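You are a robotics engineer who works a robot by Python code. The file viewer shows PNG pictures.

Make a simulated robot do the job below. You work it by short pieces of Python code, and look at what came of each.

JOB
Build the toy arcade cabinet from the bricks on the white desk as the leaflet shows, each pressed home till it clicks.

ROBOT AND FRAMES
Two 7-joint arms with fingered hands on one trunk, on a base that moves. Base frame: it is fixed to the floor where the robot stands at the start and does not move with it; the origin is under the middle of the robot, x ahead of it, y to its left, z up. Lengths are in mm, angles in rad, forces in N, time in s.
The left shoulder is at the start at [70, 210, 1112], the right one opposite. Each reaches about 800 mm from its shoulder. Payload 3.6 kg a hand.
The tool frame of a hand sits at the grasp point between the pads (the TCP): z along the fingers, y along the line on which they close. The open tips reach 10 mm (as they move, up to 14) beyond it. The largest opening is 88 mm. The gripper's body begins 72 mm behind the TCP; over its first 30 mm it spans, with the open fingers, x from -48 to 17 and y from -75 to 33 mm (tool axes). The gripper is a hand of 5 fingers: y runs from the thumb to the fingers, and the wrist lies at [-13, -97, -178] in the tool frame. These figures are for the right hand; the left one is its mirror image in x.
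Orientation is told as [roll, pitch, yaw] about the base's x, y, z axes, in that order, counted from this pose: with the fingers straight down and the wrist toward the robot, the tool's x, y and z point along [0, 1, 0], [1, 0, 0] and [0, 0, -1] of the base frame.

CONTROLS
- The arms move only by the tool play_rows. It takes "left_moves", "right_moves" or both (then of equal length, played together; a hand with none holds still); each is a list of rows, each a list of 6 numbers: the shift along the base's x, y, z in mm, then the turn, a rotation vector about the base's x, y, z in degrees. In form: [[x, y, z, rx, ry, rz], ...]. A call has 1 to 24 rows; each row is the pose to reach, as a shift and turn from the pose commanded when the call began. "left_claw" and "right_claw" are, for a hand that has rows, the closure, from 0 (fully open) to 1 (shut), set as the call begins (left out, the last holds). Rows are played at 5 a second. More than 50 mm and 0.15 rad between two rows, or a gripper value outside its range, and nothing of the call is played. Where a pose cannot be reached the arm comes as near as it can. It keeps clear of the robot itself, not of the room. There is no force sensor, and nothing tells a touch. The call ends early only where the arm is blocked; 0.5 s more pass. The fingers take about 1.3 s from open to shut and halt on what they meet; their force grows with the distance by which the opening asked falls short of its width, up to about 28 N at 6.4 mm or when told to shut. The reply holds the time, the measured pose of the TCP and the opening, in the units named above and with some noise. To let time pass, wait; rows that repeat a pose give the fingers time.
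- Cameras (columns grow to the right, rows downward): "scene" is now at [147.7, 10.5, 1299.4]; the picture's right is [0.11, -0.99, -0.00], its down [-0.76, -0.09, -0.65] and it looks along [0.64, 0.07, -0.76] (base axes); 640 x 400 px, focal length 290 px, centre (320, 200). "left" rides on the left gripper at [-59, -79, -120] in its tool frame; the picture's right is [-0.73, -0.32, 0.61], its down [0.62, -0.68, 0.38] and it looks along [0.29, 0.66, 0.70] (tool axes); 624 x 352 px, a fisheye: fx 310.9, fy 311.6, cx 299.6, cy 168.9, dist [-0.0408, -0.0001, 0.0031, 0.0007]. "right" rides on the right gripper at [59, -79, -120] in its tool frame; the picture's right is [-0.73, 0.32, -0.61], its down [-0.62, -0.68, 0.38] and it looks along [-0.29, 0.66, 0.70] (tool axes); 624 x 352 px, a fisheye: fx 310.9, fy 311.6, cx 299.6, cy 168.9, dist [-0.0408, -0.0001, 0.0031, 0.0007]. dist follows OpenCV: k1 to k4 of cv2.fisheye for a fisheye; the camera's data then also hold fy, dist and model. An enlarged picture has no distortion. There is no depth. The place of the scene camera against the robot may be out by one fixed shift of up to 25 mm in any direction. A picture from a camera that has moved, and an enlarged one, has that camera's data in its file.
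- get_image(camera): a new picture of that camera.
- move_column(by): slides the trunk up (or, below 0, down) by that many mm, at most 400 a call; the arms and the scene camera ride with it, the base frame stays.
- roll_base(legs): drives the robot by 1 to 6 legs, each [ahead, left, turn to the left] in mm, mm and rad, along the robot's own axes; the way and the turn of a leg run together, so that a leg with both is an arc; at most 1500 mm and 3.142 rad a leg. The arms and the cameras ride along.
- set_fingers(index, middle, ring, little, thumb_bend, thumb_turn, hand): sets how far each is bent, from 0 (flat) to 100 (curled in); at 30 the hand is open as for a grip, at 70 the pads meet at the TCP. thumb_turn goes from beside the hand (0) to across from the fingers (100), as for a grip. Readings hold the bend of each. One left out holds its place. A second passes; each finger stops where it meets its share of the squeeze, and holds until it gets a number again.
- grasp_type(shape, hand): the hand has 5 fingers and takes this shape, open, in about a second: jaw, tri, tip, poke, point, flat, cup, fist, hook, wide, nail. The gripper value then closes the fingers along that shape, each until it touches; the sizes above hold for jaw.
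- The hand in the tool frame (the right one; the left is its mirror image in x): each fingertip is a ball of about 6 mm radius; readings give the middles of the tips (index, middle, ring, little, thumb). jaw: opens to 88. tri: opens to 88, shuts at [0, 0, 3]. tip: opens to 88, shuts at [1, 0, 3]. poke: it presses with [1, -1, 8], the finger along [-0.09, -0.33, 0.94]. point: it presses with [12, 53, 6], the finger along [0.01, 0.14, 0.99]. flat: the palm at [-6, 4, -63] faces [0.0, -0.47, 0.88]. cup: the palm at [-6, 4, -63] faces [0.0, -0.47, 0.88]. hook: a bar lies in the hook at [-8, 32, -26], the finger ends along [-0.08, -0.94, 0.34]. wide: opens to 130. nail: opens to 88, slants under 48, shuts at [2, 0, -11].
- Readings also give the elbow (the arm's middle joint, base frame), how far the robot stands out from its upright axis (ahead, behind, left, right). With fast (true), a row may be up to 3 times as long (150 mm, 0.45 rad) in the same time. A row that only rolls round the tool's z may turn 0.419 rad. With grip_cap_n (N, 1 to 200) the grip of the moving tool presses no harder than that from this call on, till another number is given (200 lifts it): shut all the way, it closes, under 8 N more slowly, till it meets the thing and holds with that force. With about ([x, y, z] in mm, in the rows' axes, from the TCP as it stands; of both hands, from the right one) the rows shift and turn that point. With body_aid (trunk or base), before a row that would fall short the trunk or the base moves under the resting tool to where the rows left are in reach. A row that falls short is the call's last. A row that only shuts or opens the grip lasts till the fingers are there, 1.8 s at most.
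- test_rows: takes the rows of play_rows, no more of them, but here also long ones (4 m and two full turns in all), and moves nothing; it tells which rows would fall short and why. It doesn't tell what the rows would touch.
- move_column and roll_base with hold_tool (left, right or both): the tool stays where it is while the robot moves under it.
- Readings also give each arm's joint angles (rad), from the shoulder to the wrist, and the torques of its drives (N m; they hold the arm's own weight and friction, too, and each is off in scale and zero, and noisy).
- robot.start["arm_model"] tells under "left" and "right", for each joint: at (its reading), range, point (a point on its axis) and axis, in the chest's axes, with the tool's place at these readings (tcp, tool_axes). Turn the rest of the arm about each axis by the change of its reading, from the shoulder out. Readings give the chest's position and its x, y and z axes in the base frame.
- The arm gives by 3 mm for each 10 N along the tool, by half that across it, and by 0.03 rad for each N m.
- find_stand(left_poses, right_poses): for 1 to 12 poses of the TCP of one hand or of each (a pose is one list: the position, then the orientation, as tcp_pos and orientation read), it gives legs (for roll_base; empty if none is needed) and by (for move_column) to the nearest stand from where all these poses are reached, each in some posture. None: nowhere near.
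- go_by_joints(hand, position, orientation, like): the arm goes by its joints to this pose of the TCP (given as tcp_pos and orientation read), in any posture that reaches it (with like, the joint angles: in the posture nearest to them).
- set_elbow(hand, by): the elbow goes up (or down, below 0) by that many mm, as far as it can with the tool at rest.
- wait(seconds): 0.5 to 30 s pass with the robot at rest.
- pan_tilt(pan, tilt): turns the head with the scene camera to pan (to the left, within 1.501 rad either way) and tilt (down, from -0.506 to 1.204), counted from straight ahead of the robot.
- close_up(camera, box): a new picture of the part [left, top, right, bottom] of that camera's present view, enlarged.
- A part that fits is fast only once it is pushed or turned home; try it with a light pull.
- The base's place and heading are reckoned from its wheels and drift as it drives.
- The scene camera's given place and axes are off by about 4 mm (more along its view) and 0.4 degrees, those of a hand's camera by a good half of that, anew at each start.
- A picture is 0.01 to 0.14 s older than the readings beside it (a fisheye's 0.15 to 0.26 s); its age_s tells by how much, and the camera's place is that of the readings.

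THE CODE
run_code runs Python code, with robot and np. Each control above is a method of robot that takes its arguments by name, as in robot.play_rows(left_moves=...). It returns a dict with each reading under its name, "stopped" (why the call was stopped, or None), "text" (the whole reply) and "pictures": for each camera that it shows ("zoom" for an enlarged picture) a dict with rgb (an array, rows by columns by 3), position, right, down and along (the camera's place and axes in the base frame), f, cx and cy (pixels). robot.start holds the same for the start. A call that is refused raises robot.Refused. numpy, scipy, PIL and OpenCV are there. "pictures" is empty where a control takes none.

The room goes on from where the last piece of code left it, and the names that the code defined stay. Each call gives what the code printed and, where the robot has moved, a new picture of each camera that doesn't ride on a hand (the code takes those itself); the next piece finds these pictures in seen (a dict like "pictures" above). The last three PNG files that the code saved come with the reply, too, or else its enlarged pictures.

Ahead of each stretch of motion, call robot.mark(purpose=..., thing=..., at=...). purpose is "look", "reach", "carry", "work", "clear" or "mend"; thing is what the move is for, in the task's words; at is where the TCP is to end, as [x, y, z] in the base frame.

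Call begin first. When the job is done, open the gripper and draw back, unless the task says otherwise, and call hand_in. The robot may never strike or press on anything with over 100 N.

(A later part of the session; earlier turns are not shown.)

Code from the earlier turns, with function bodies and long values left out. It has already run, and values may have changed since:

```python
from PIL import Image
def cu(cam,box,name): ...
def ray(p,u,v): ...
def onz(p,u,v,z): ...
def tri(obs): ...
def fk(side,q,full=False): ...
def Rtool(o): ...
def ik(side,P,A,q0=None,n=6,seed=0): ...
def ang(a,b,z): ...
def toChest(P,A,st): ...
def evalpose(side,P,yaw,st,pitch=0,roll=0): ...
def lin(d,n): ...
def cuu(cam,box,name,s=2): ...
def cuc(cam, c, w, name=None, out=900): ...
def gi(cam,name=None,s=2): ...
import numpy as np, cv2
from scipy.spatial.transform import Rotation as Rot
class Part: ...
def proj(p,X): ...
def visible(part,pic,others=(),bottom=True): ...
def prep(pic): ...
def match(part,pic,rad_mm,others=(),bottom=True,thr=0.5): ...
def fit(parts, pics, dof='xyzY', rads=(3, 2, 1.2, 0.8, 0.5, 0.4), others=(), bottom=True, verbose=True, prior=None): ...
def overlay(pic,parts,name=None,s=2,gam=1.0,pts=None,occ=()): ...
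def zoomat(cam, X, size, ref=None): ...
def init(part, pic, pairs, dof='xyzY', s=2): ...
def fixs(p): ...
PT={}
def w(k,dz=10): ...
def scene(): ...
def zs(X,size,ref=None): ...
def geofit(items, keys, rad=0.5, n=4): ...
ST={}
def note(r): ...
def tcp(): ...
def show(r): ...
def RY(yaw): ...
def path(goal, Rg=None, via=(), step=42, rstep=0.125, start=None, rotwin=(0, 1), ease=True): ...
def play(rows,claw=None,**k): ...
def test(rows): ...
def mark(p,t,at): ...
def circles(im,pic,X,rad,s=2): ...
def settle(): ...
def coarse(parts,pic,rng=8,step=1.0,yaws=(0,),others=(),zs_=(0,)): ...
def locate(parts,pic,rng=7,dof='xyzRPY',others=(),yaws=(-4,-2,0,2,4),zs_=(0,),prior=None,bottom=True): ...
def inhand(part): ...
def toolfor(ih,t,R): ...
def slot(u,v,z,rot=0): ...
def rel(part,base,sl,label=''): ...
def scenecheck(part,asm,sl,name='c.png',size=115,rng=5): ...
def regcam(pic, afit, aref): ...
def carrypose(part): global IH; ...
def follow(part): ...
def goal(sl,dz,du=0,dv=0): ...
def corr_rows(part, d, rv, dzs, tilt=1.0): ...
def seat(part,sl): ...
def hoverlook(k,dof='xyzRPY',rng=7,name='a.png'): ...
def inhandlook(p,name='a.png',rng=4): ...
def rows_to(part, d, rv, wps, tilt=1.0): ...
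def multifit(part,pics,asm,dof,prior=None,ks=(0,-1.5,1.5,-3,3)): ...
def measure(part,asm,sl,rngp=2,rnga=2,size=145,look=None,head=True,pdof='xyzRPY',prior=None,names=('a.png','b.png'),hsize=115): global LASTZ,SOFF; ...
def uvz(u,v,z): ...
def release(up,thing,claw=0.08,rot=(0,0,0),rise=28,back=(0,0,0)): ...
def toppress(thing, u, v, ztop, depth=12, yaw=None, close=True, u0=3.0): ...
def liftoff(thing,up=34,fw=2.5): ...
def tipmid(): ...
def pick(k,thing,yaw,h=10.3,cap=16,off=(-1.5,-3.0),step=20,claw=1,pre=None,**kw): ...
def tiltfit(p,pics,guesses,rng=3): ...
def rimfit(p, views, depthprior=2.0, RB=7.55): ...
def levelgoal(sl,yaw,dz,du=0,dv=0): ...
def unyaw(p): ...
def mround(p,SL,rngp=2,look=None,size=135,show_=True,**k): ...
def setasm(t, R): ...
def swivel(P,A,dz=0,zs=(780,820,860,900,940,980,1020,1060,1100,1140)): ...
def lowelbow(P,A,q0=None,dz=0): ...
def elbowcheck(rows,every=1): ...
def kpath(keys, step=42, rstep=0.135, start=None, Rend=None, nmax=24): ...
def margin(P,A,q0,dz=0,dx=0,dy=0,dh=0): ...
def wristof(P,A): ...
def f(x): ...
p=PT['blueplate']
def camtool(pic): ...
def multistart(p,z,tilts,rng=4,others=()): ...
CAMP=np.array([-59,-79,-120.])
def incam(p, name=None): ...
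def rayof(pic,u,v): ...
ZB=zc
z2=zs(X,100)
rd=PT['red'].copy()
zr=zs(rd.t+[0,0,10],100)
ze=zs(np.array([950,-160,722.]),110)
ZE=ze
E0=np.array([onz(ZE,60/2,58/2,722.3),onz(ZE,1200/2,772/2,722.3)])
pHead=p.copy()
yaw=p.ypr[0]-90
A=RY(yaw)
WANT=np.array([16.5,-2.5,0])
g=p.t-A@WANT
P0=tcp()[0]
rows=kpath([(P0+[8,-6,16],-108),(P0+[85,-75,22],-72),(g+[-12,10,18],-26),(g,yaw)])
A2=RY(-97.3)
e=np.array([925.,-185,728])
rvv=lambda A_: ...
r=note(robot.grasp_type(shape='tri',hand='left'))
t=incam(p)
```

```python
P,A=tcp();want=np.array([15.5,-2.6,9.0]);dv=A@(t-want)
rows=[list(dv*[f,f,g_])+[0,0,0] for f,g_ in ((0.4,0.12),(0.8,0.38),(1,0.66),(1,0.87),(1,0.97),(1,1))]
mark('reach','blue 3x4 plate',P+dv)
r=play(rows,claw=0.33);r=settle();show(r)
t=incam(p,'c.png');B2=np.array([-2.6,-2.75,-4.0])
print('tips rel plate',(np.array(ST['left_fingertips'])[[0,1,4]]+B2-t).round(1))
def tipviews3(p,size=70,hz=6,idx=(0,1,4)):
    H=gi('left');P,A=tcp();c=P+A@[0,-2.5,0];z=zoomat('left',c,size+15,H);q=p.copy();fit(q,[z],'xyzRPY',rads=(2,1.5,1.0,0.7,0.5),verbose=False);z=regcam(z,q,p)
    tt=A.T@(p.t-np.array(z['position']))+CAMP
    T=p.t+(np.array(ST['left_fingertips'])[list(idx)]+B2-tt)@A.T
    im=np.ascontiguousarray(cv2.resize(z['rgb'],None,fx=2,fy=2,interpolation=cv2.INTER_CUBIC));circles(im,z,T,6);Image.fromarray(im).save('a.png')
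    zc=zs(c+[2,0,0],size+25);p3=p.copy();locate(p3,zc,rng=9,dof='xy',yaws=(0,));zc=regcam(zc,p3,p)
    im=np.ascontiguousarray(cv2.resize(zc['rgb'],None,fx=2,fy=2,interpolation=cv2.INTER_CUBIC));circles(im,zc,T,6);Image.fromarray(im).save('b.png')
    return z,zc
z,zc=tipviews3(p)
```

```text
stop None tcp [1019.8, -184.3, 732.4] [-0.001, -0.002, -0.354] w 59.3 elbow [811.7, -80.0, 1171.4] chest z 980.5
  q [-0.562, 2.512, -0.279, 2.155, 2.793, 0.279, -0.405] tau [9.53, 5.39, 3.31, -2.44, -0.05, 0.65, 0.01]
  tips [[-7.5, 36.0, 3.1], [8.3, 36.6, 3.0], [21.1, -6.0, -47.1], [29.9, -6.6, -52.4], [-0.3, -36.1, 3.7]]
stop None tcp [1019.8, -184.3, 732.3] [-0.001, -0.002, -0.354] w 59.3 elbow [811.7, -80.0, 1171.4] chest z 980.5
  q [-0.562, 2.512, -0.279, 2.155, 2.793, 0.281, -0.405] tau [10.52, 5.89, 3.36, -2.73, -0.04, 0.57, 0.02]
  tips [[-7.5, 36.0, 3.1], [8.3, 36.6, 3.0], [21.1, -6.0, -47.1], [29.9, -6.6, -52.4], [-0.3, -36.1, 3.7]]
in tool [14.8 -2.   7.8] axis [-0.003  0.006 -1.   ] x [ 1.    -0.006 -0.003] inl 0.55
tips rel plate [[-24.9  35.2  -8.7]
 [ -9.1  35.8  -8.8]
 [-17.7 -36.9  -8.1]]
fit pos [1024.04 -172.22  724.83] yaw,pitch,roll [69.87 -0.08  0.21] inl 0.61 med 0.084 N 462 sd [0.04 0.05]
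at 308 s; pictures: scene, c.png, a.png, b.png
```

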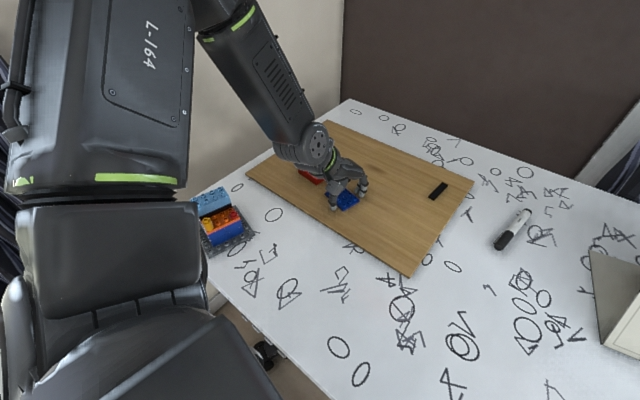

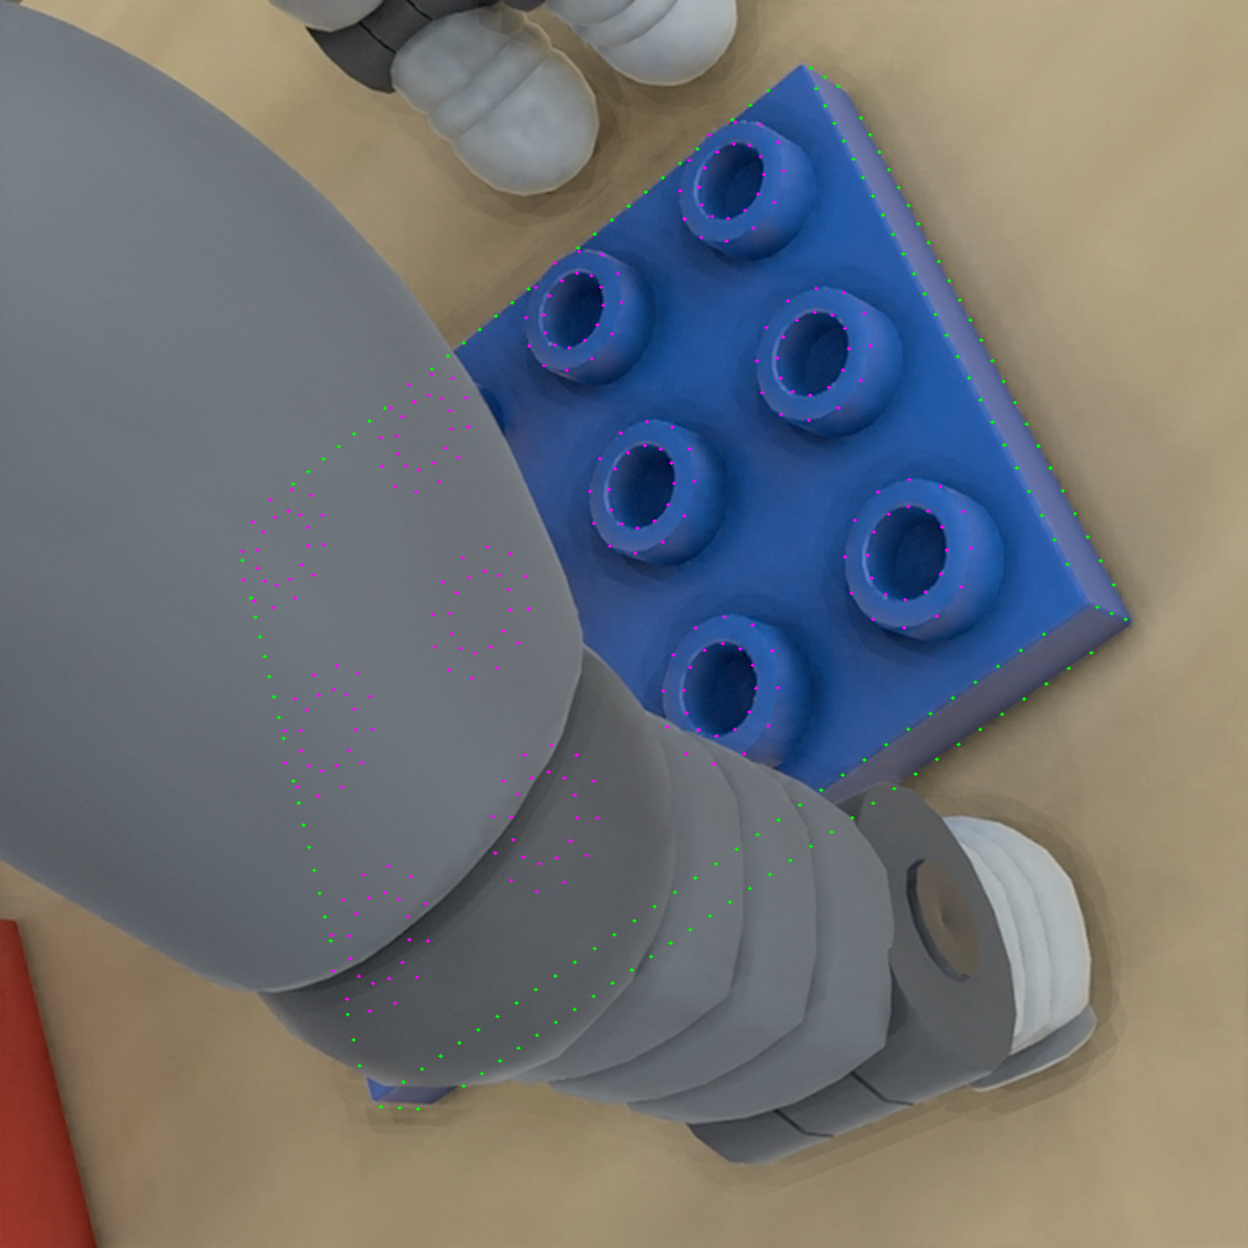

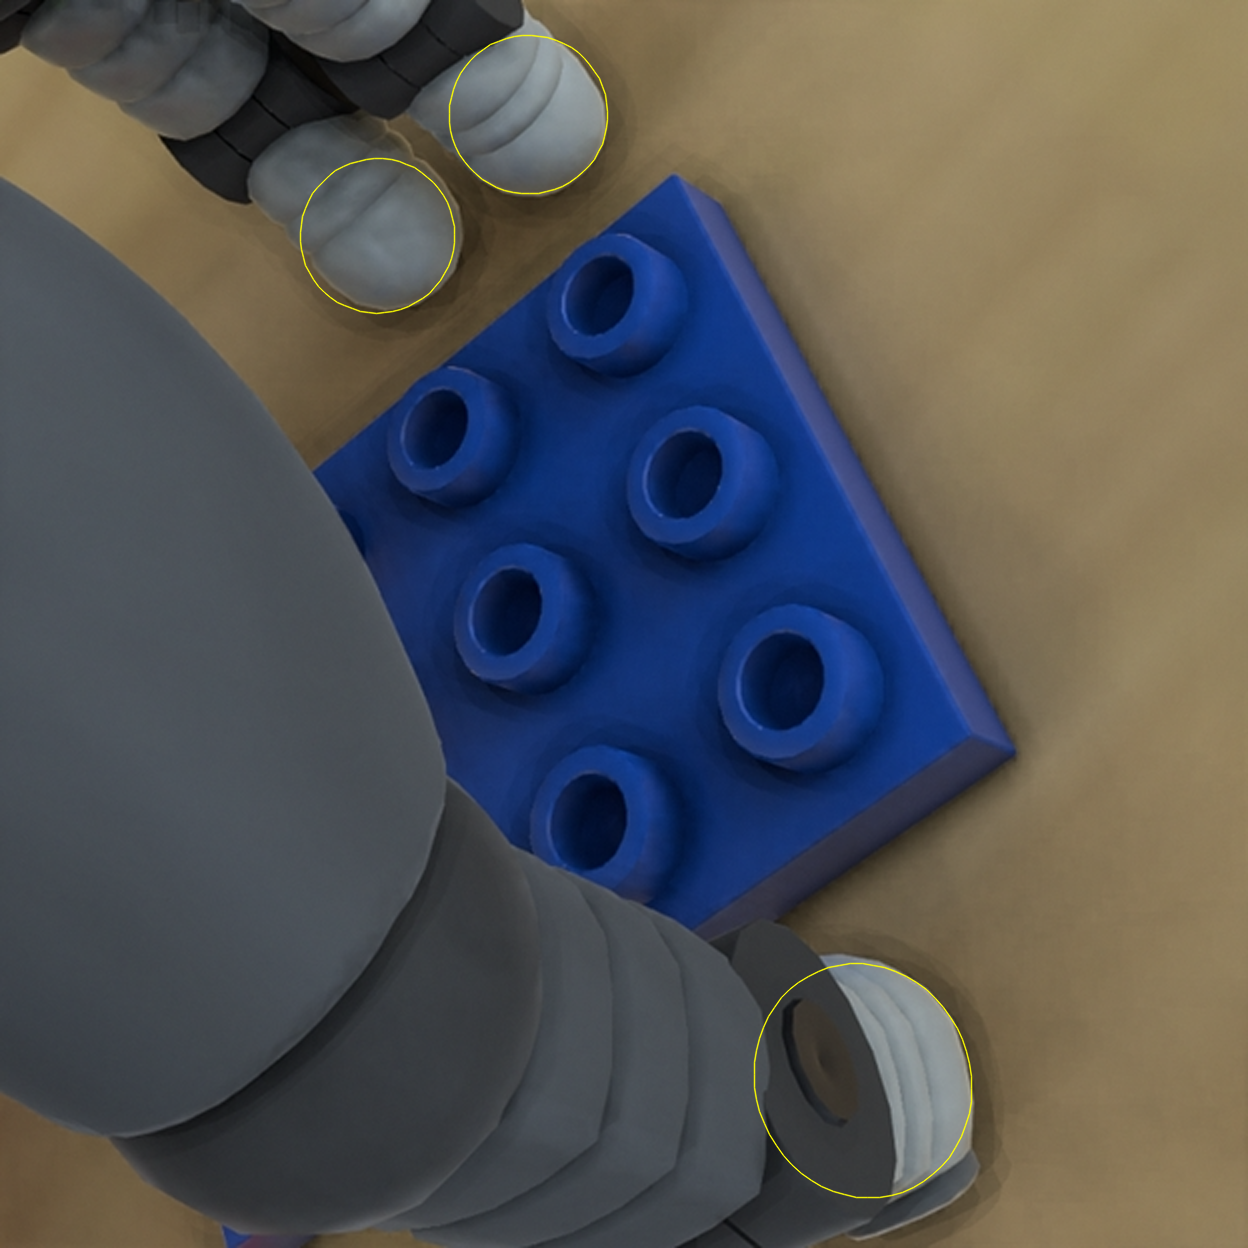

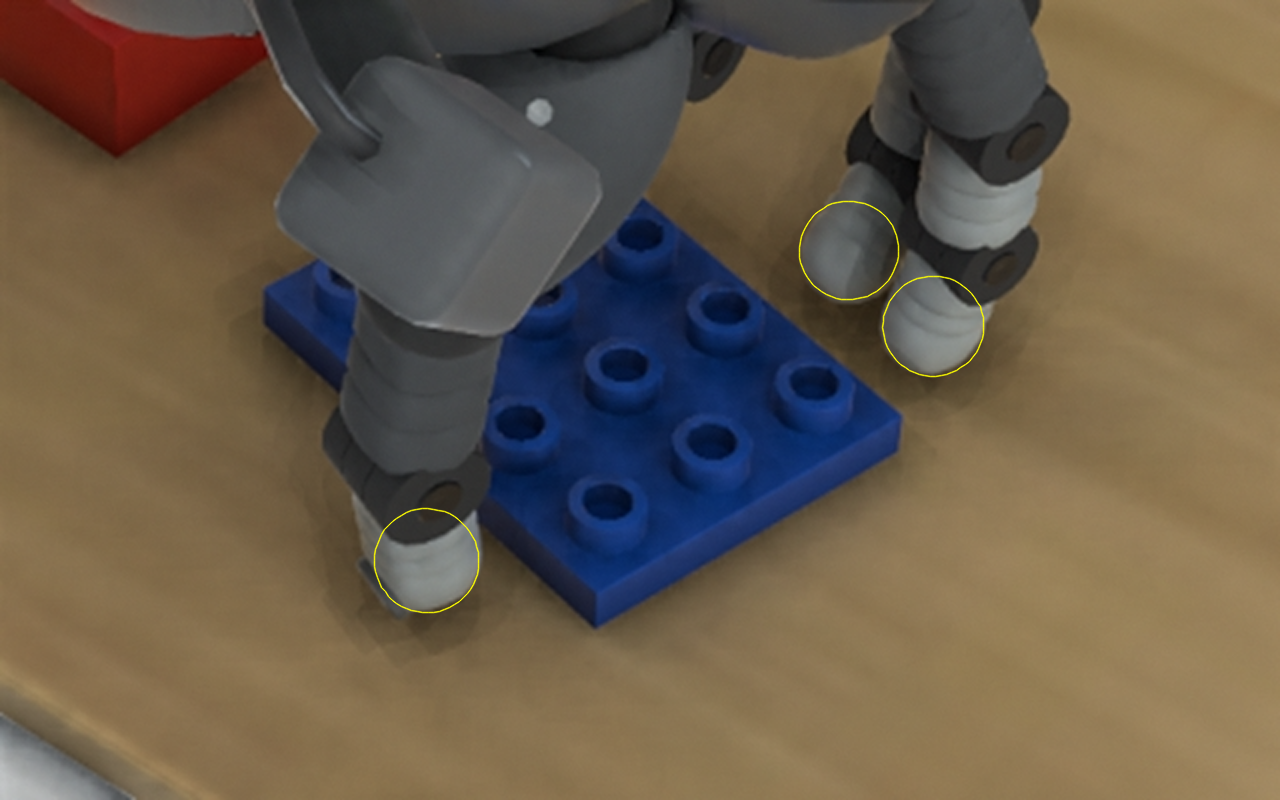

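```python
print([onz(ZE,u/2,v/2,713.5).round(1) for u,v in ((0,52),(1172,795))])
H=gi('left');Eg=np.array([942.,-185,724]);ze=zoomat('left',Eg+[-3,-50,0],120,H);Image.fromarray(ze['rgb']).resize((1248,1248),Image.BICUBIC).save('c.png');ZE2=ze
print(np.array(ze['position']).round(1))
r=play([[0,0,-0.5,0,0,0]],claw=1,grip_cap_n=6);r=settle();show(r)
t=incam(p);print('tips rel plate',(np.array(ST['left_fingertips'])[[0,1,4]]+B2-t).round(1))
z,zc=tipviews3(p)
```

```text
[array([961.5, -37.1, 713.5]), array([ 937.1, -250.4,  713.5])]
[ 925.2 -211.5  852.6]
stop None tcp [1020.4, -184.1, 731.8] [0.001, -0.002, -0.354] w 38.1 elbow [814.8, -79.9, 1170.5] chest z 980.5
  q [-0.564, 2.515, -0.278, 2.154, 2.793, 0.279, -0.403] tau [8.64, 4.43, 2.3, -1.61, -0.03, 0.17, -0.07]
  tips [[-7.8, 23.3, 2.9], [7.8, 23.7, 2.3], [20.6, -5.6, -51.3], [30.0, -6.8, -56.0], [-0.1, -26.2, 2.4]]
stop None tcp [1020.7, -184.0, 732.2] [0.001, -0.004, -0.356] w 35.7 elbow [811.6, -81.5, 1171.0] chest z 980.5
  q [-0.562, 2.513, -0.278, 2.154, 2.791, 0.279, -0.405] tau [7.9, 5.7, 2.32, -1.19, 0.08, -0.23, 0.07]
  tips [[-6.8, 22.6, 3.8], [6.8, 22.9, 2.5], [20.7, -5.0, -52.7], [30.5, -5.7, -58.8], [0.6, -24.5, 1.3]]
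in tool [16.1 -4.6  9.7] axis [ 0.001  0.004 -1.   ] x [0.999 0.034 0.001] inl 0.50
tips rel plate [[-25.5  24.4  -9.9]
 [-11.9  24.7 -11.2]
 [-18.1 -22.7 -12.4]]
fit pos [1022.05 -170.79  724.87] yaw,pitch,roll [67.56 -0.    0.11] inl 0.60 med 0.083 N 462 sd [0.05 0.05]
at 310 s; pictures: scene, c.png, a.png, b.png
```

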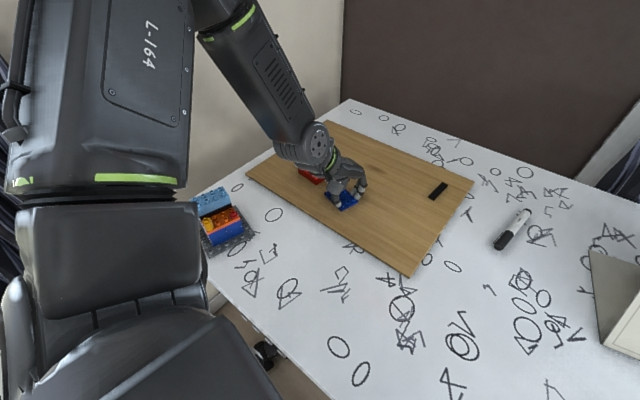

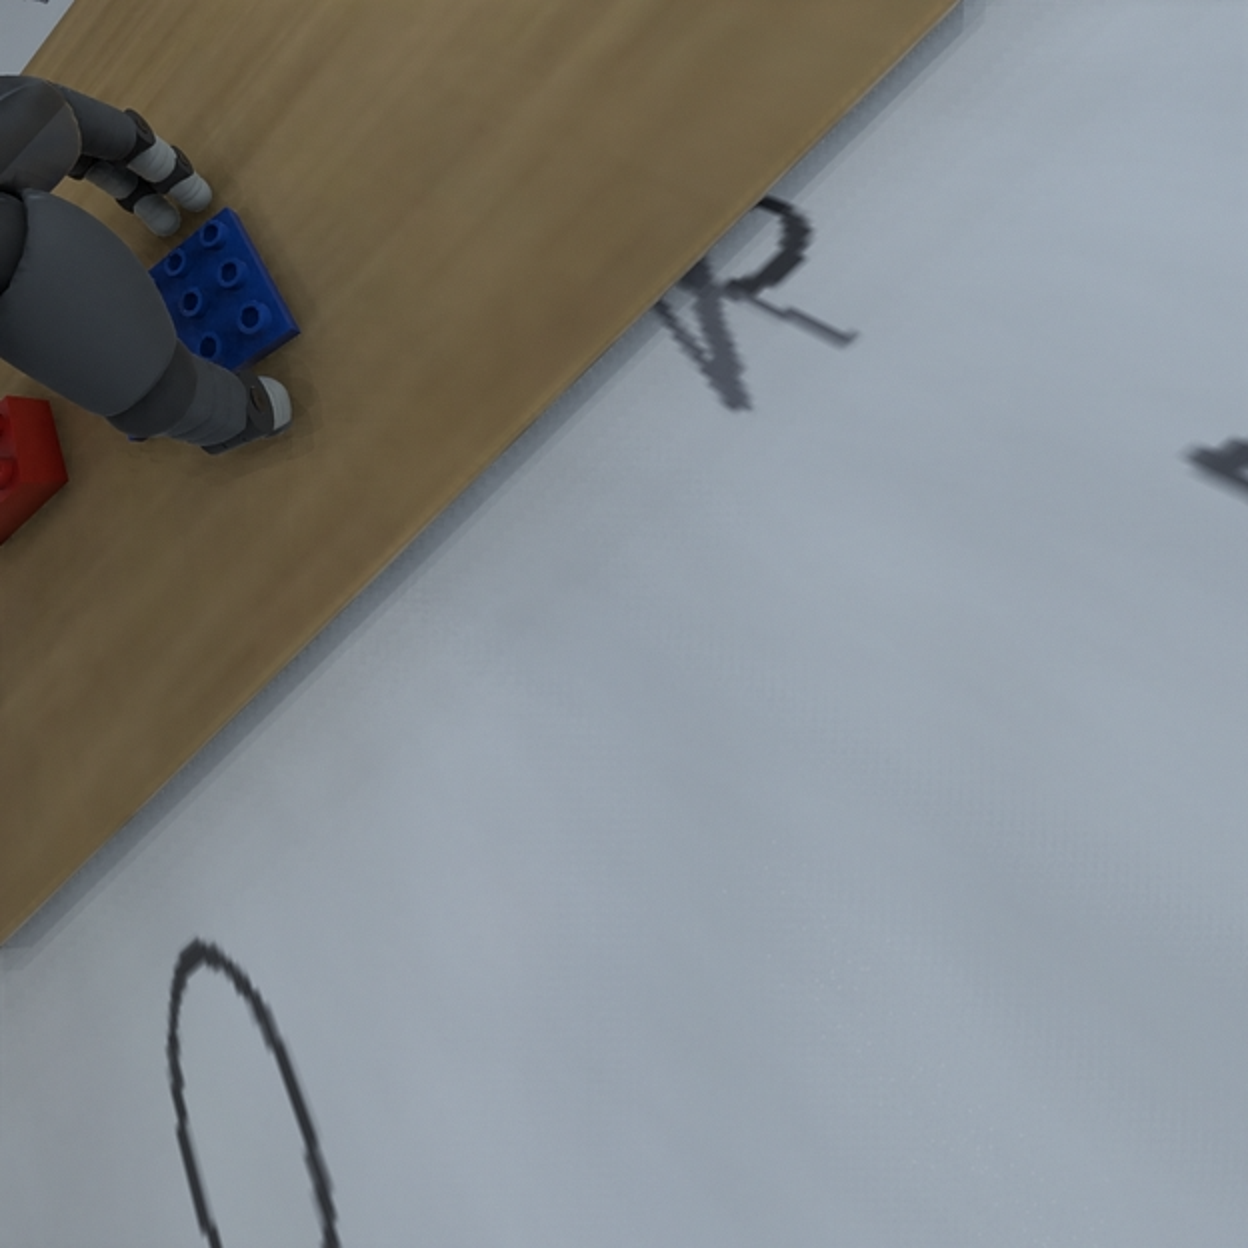

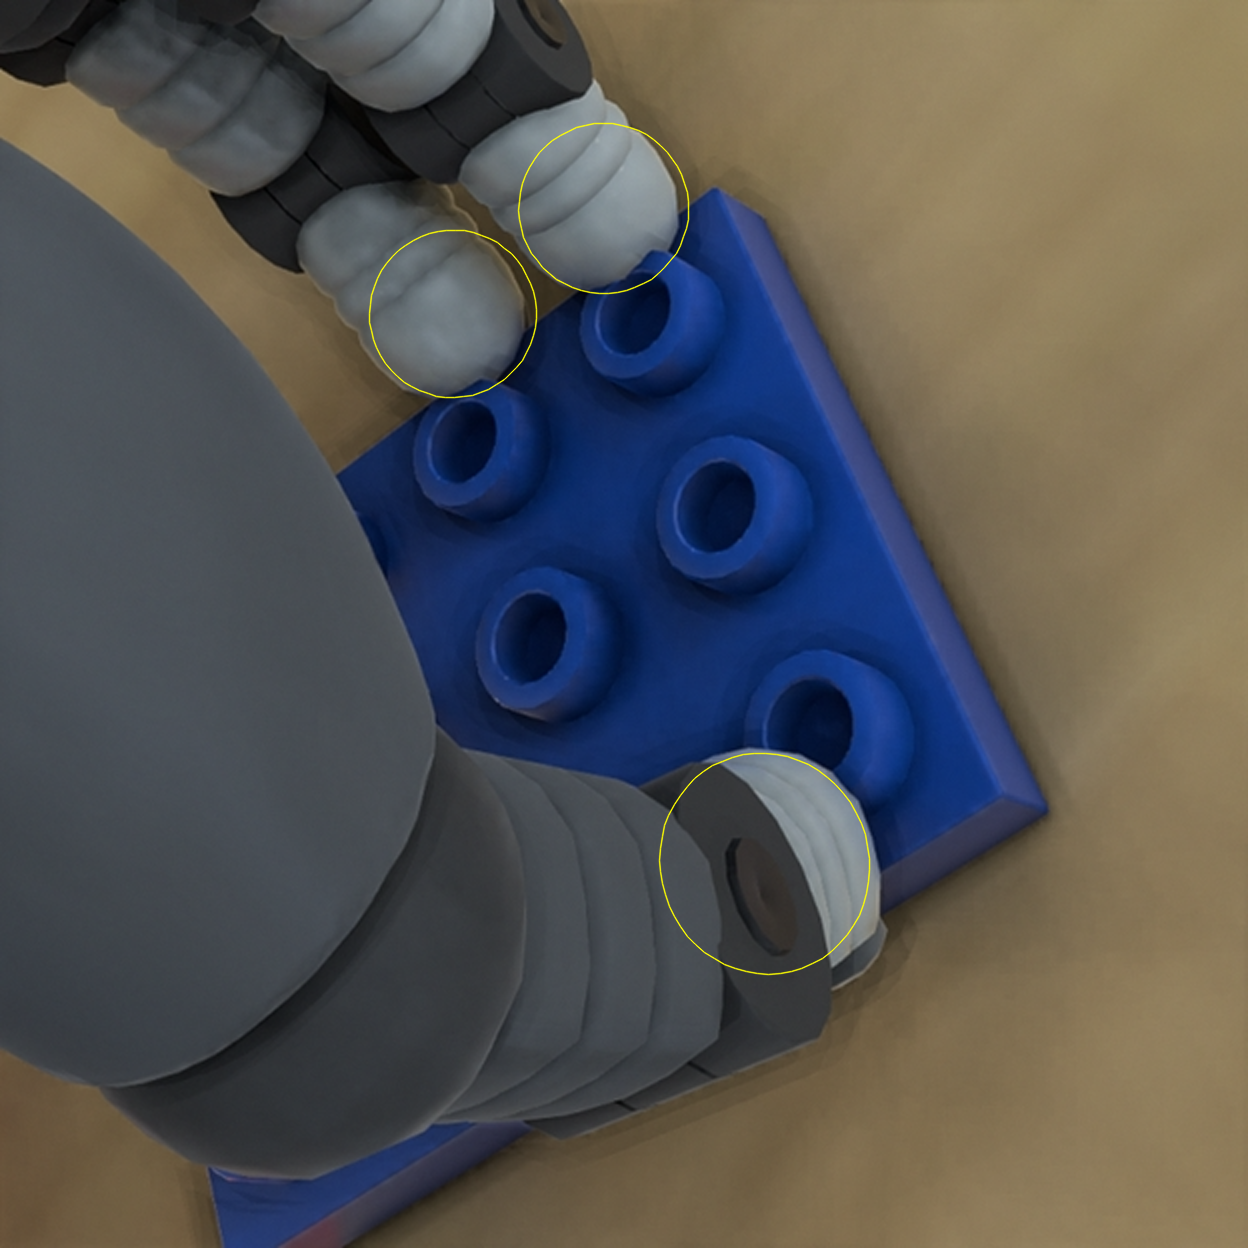

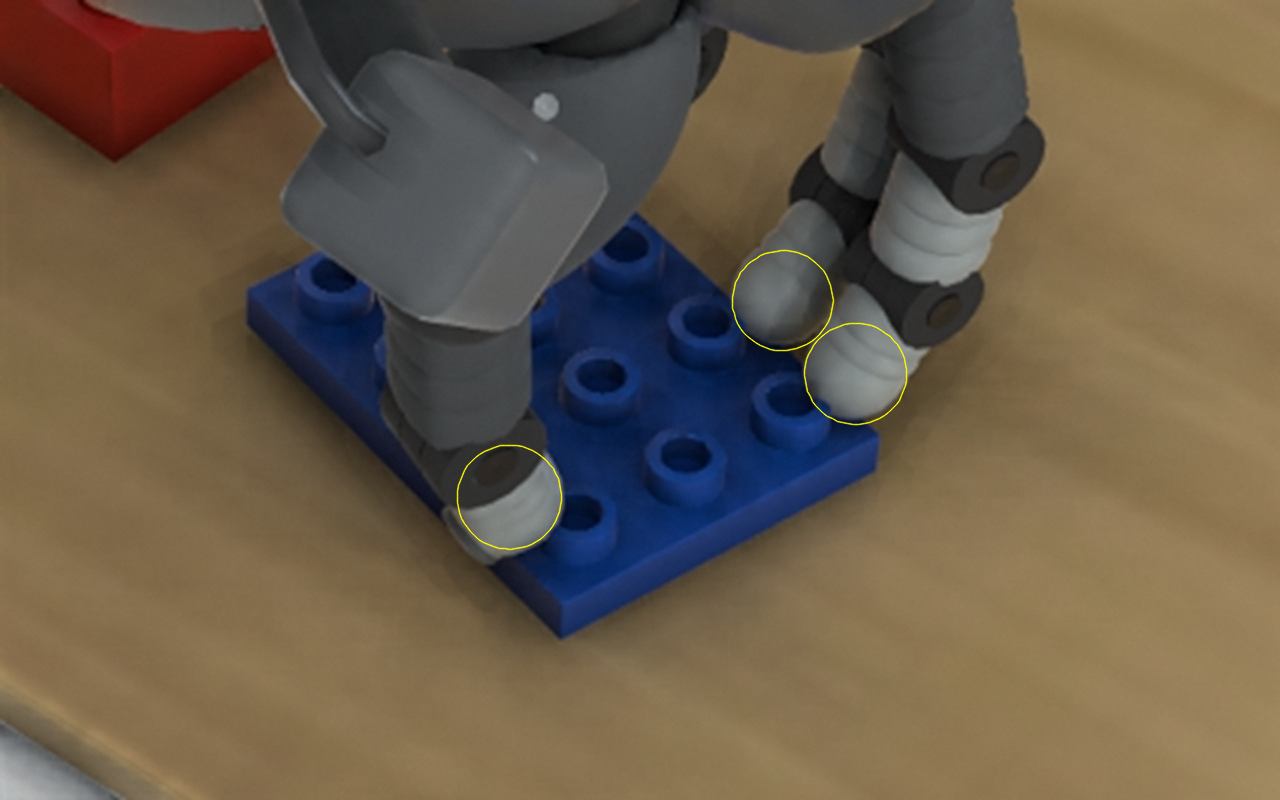

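```python
Ea=np.array([onz(ZE2,u/2,v/2,715.5) for u,v in ((0,947),(500,457),(960,3))]);print(Ea.round(1))
P,A=tcp();o=A@[2.6,2.75,0];o[2]=0
ed=(Ea[0]-Ea[2]);ed/=np.linalg.norm(ed);nrm=np.array([ed[1],-ed[0],0]);print('edge angle',np.degrees(np.arctan2(ed[1],ed[0])),'plate inside by',np.dot(p.t-Ea[1],nrm),'head says',np.dot(pHead.t-np.array([937.1,-250.4,0]),nrm))
dyaw=np.degrees(np.arctan2(nrm[1],nrm[0]))-p.ypr[0];y0=np.degrees(np.arctan2(A[1,1],A[0,1]));print(dyaw)
ptrue=P+A@[18.7,-1.85,0];ins=np.dot(ptrue-(Ea[1]+o),nrm);print('inside (tool based)',ins)
A2=Rot.from_euler('z',dyaw,degrees=True).as_matrix()@A
pc=ptrue-nrm*(ins-6.0)-ed*8
g=pc-A2@[18.7,-1.85,0];g[2]=P[2];print(g)
n=12;w=np.r_[0.4,0.8,np.ones(n-4),0.8,0.4];s=np.cumsum(w)/w.sum()
rows=[list((g-P)*(f**1.25)+[0,0,min(1.2,f*15)+1.0*np.clip((f-0.7)/0.2,0,1)])+[0,0,dyaw*f] for f in s]
print(np.array(rows).round(1));test(rows+[list(np.array(rows[-1])+[0,0,-8,0,0,0])])
```

```text
[[ 963.2  -12.1  715.5]
 [ 940.8 -197.9  715.5]
 [ 926.7 -318.5  715.5]]
edge angle 83.19816838592395 plate inside by 76.77617975596704 head says 78.9310409547338
-74.36547838222776
inside (tool based) 76.95794929498338
[ 935.28836464 -165.65847299  732.2       ]
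[[ -1.5   0.3   0.6   0.    0.   -2.9]
 [ -5.7   1.2   1.2   0.    0.   -8.6]
 [-12.3   2.6   1.2   0.    0.  -15.7]
 [-19.6   4.2   1.2   0.    0.  -22.9]
 [-27.5   5.9   1.2   0.    0.  -30. ]
 [-35.9   7.7   1.2   0.    0.  -37.2]
 [-44.7   9.6   1.2   0.    0.  -44.3]
 [-53.9  11.6   1.2   0.    0.  -51.5]
 [-63.5  13.6   1.6   0.    0.  -58.6]
 [-73.3  15.7   2.1   0.    0.  -65.8]
 [-81.3  17.5   2.2   0.    0.  -71.5]
 [-85.4  18.3   2.2   0.    0.  -74.4]]
every row is in reach
left fingertips at the last pose, as now bent (base frame): [[925.0, -187.0, 723.0], [939.0, -189.0, 723.0], [955.0, -162.0, 779.0], [964.0, -161.0, 784.0], [937.0, -140.0, 724.0]]
at 310 s; pictures: scene
```

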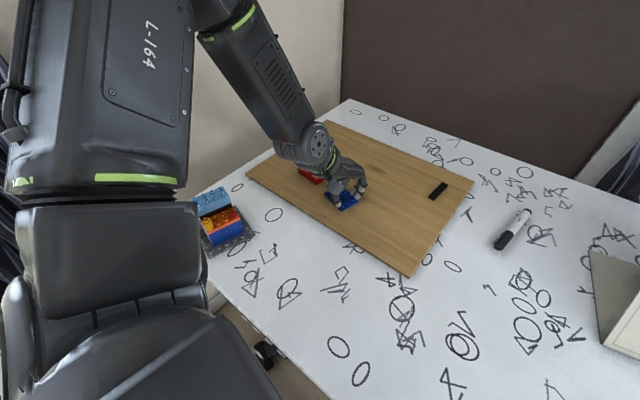

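```python
n=15;w=np.r_[0.4,0.8,np.ones(n-4),0.8,0.4];s=np.cumsum(w)/w.sum()
rows=[list((g-P)*(f**1.25)+[0,0,min(1.0,f*15)+0.8*np.clip((f-0.75)/0.2,0,1)])+[0,0,dyaw*f] for f in s]
carrypose(p);mark('mend','blue 3x4 plate',g)
r=play(rows);r=settle();show(r);follow(p)
z=zoomat('left',p.t+[0,0,3],100);P,A=tcp();multistart(p,z,[(0,0,0),A[:,1]*4,-A[:,1]*4])
t=incam(p,'c.png');print('tips rel plate',(np.array(ST['left_fingertips'])[[0,1,4]]+B2-t).round(1))
z,zc=tipviews3(p,85)
```

```text
stop None tcp [933.2, -166.8, 735.1] [0.001, 0.0, -1.652] w 27.4 elbow [722.4, 64.6, 1030.0] chest z 983.5
  q [0.007, 1.765, -0.387, 1.984, 2.309, -0.897, -1.391] tau [5.12, 8.88, 6.04, -1.4, 0.0, 0.03, 0.0]
  tips [[-7.2, 15.8, 1.9], [7.6, 19.7, 3.0], [20.9, -3.7, -54.0], [31.0, -5.3, -57.7], [-0.9, -17.0, 1.4]]
stop None tcp [933.8, -166.1, 733.4] [-0.001, 0.0, -1.652] w 21.0 elbow [722.4, 64.6, 1030.0] chest z 983.5
  q [0.007, 1.765, -0.391, 1.984, 2.309, -0.895, -1.393] tau [6.6, 10.34, 7.14, -0.47, 0.48, 0.12, 0.03]
  tips [[-6.3, 13.5, 1.5], [7.0, 14.8, 1.8], [20.9, -3.7, -54.0], [31.0, -5.3, -57.7], [-1.4, -13.0, 1.3]]
pos [ 953.29 -161.92  724.61] yaw,pitch,roll [-2.17 -7.13 -5.89] inl 0.39 med 0.139
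in tool [21.9 -7.   8.8] axis [-0.302 -0.195 -0.933] x [ 0.951 -0.133 -0.28 ] inl 0.40
tips rel plate [[-30.8  17.8 -11.3]
 [-17.5  19.1 -11. ]
 [-25.9  -8.7 -11.5]]
fit pos [ 955.39 -160.08  724.2 ] yaw,pitch,roll [  3.2  -16.32 -13.6 ] inl 0.28 med 0.271 N 465 sd [0.09 0.08]
at 314 s; pictures: scene, c.png, a.png, b.png
```

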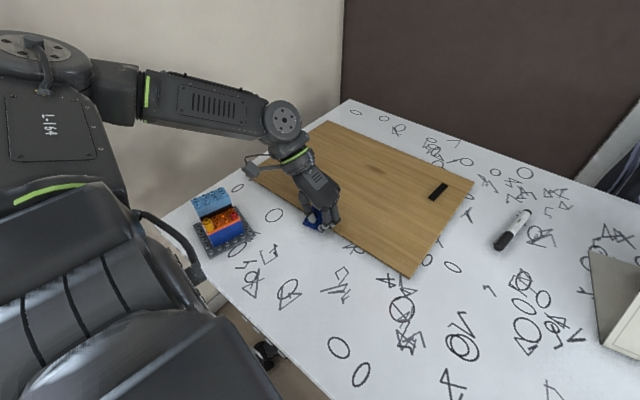

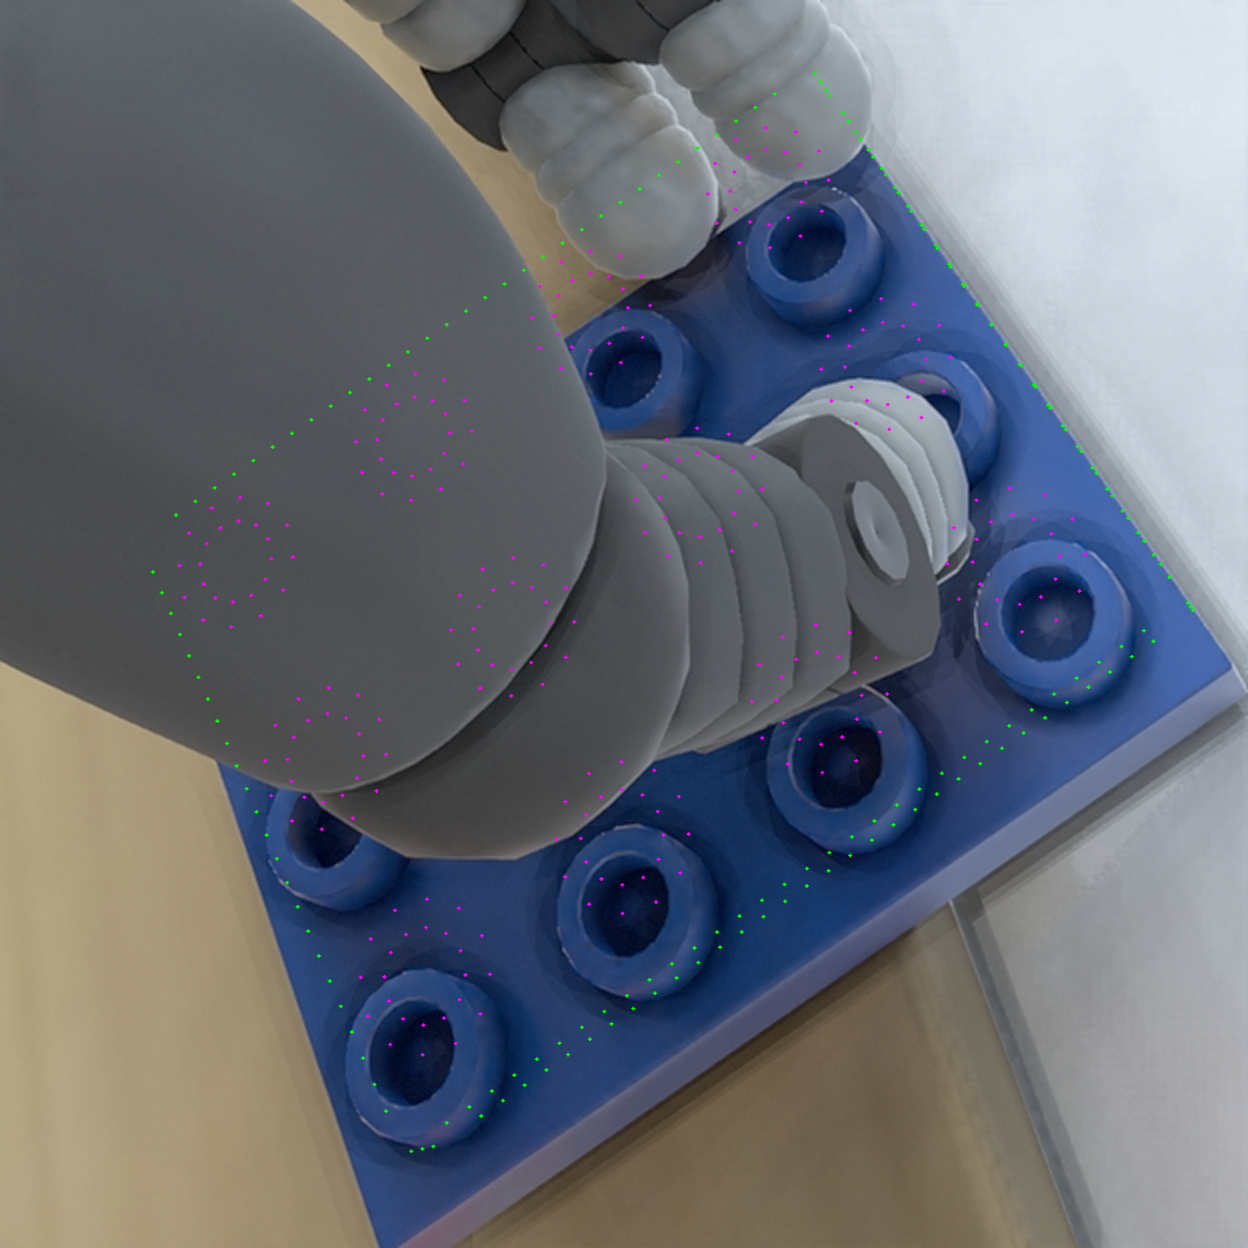

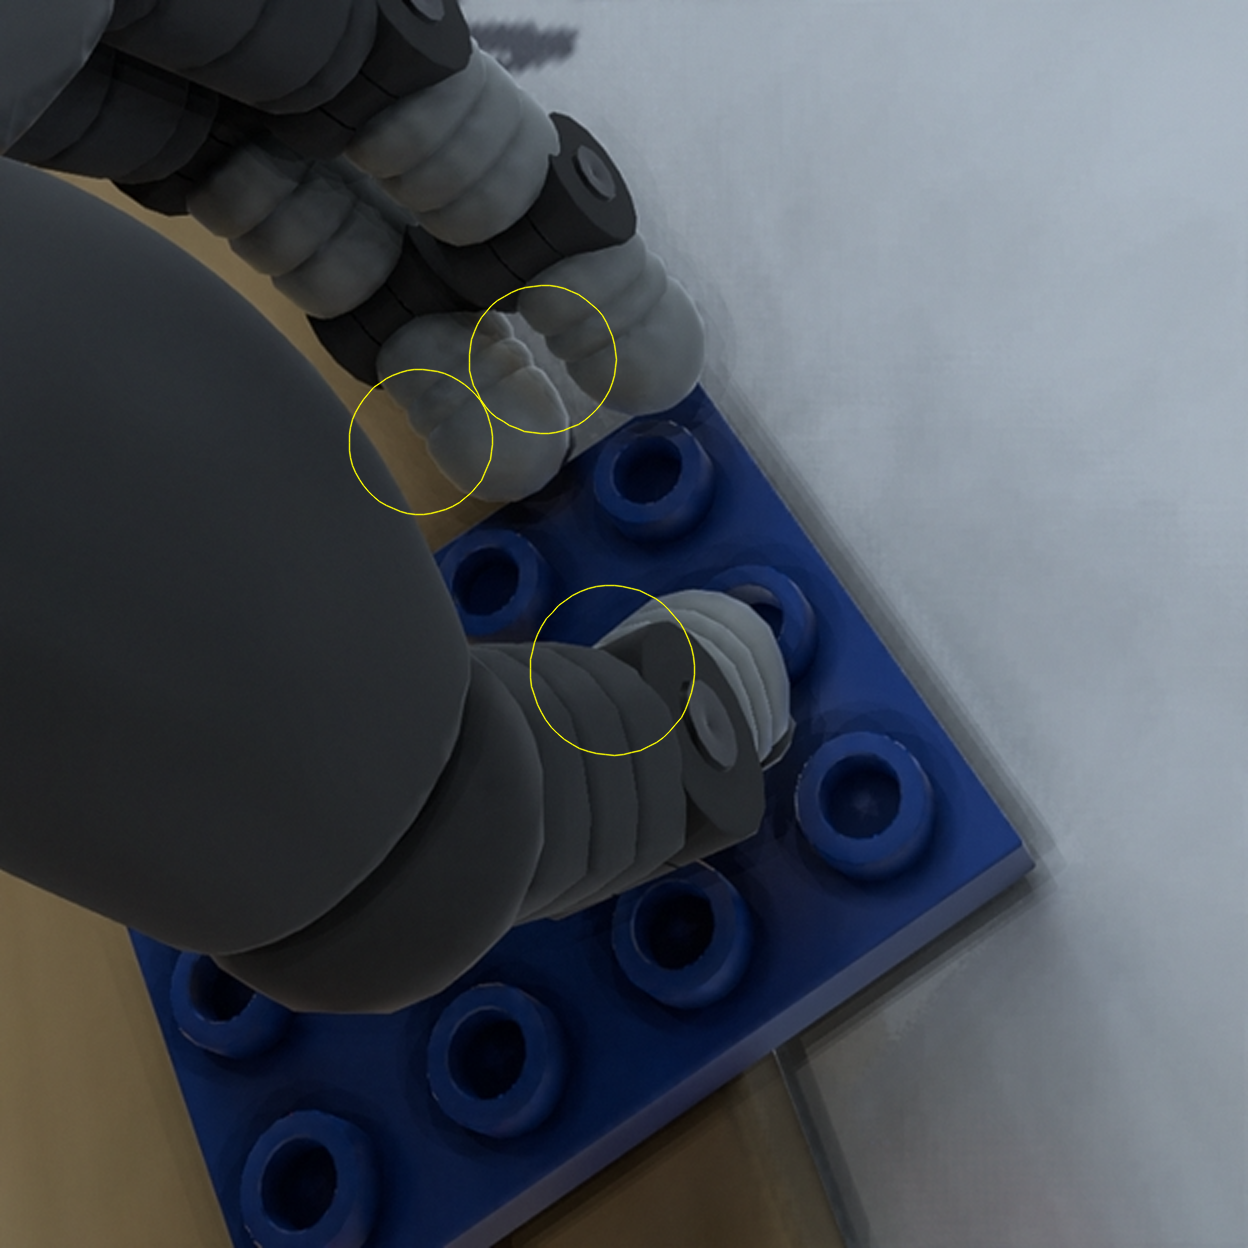

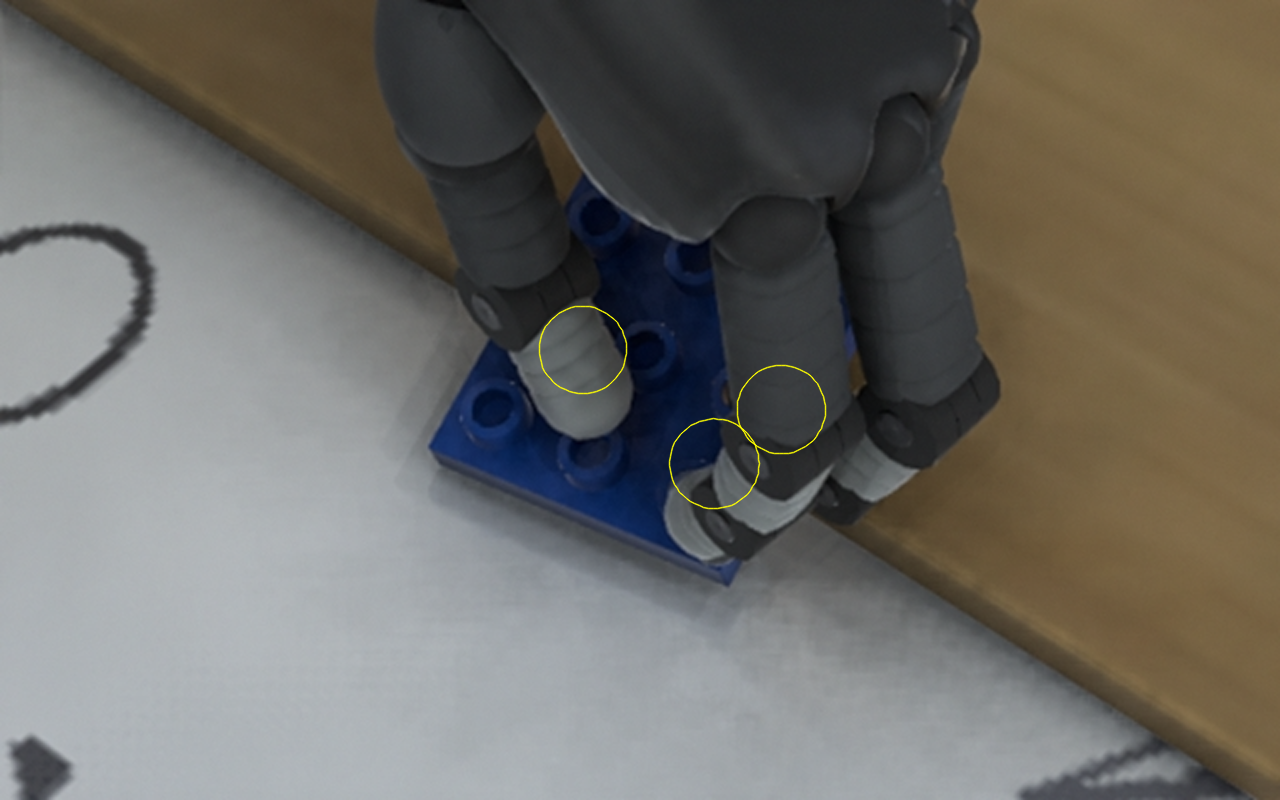

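```python
P,A=tcp()
H=gi('left');z=zoomat('left',P+A@[14,-10,10],110,H)
def pnp(pic,pts,uvs,s=2):
    K=np.array([[pic['f'],0,pic['cx']],[0,pic['f'],pic['cy']],[0,0,1.]])
    ok,rv_,tv=cv2.solvePnP(np.array(pts,float),np.array(uvs,float)/s,K,None,flags=cv2.SOLVEPNP_SQPNP)
    C=np.array([pic['right'],pic['down'],pic['along']]).T
    return np.array(pic['position'])+C@tv[:,0],C@Rot.from_rotvec(rv_[:,0]).as_matrix()
Image.fromarray(cv2.resize(z['rgb'],None,fx=2,fy=2,interpolation=cv2.INTER_CUBIC)).save('a.png');ZT=z
```

```text
at 314 s; pictures: a.png
```

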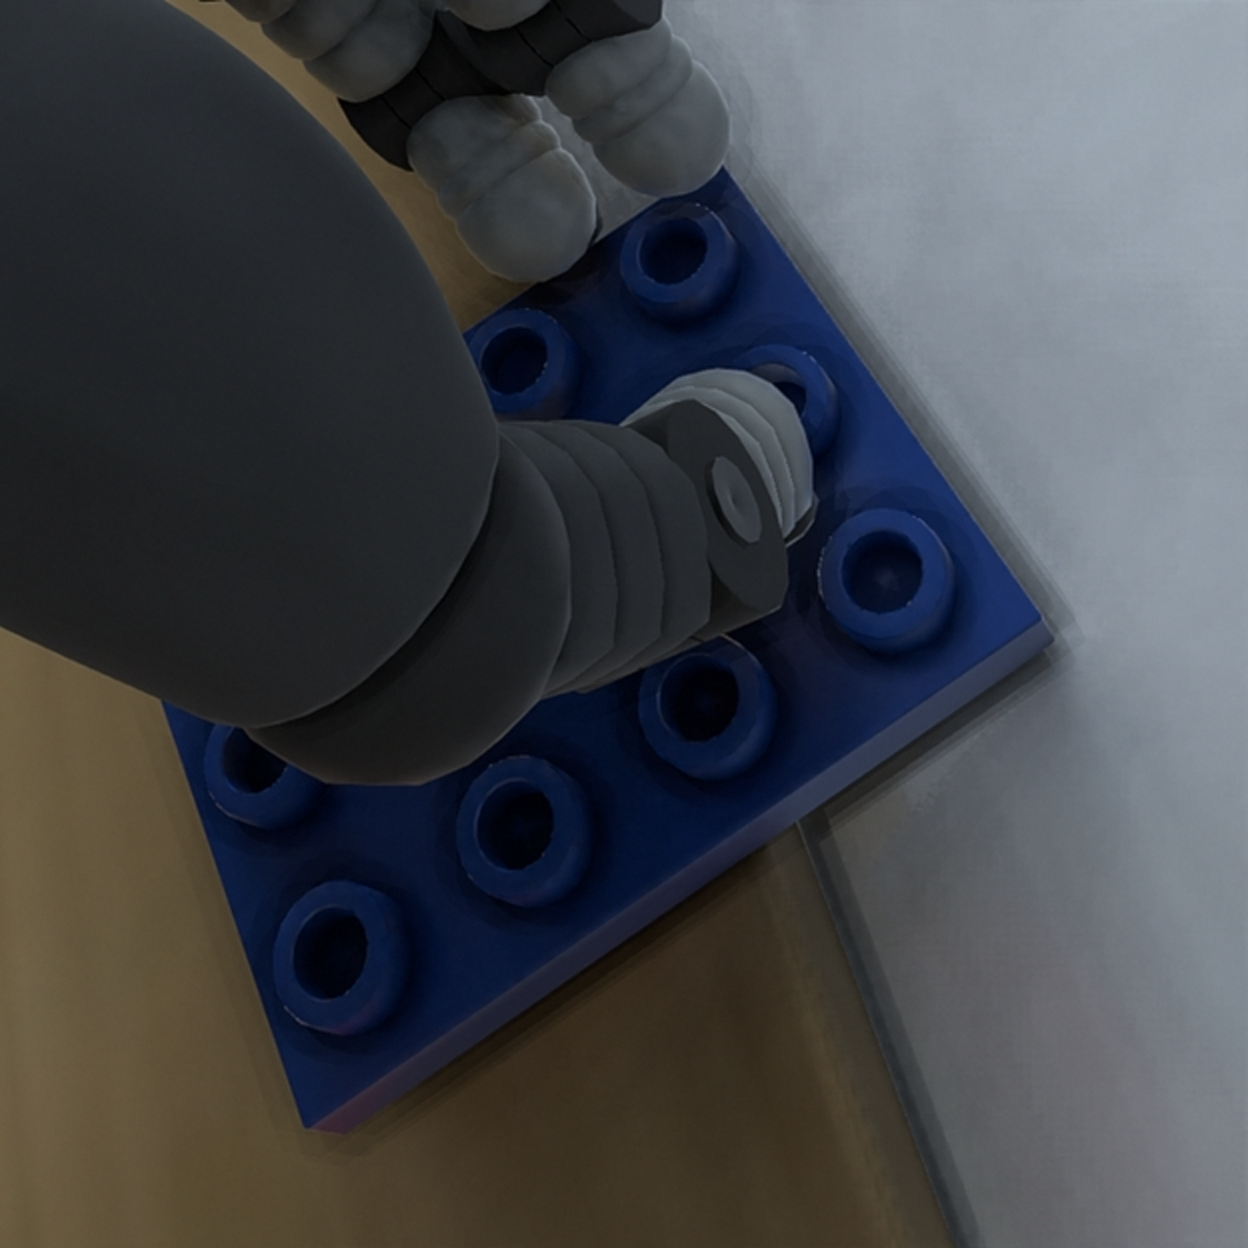

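```python
pts=[(-24,16,10.4),(-8,16,10.4),(8,16,10.4),(24,16,10.4),(-24,-16,10.4),(-8,-16,10.4),(31.9,23.9,6.4),(-31.9,23.9,6.4)]
uvs=[(882,572),(700,697),(515,824),(331,951),(673,252),(513,359),(306,1128),(1042,616)]
p.t,p.R=pnp(ZT,pts,uvs);print(p);fit(p,[ZT],'xyzRPY',rads=(1,0.7,0.5,0.3))
overlay(ZT,[p],'a.png',gam=0.6)
print('corners',[(p.t+p.R@[a*31.9,b*23.9,0]).round(1) for a in (-1,1) for b in (-1,1)])
e1=[onz(ZT,u/2,v/2,723.5) for u,v in ((797,828),(957,1247))];e2=[onz(ZT,u/2,v/2,715.5) for u,v in ((797,828),(957,1247))];print(np.round(e1,1),np.round(e2,1),np.round(ZT['position'],1))
com=p.t+p.R@[0,0,5];print('com inside by',[np.dot(com-e,nrm).round(1) for e in e1+e2])
t=A.T@(p.t-np.array(ZT['position']))+CAMP;T=np.array(ST['left_fingertips'])[[0,1,4]]+B2
print('in tool',t.round(1),'tips in the part frame',((T-t)@A.T@p.R).round(1))
```

```text
pos [ 954.61 -153.92  725.91] yaw,pitch,roll [  3.27 -17.89  -3.8 ]
fit pos [ 954.2  -153.38  726.77] yaw,pitch,roll [  3.2  -17.58  -3.12] inl 0.69 med 0.062 N 439 sd [0.09 0.09 0.14 0.26 0.27 0.14]
corners [array([ 924.8, -178.9,  718.4]), array([ 922.9, -131.2,  715.9]), array([ 985.5, -175.5,  737.6]), array([ 983.6, -127.8,  735.2])]
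[[ 945.1 -129.5  723.5]
 [ 947.9 -102.9  723.5]] [[ 949.1 -132.4  715.5]
 [ 952.1 -104.1  715.5]] [880.6 -83.  852.9]
com inside by [np.float64(10.3), np.float64(10.7), np.float64(6.0), np.float64(6.4)]
in tool [ 20.2 -14.8   6.1] tips in the part frame [[-28.2 -22.3  16.7]
 [-15.9 -25.2  12.4]
 [-20.1   3.4  15.8]]
at 314 s; pictures: a.png
```

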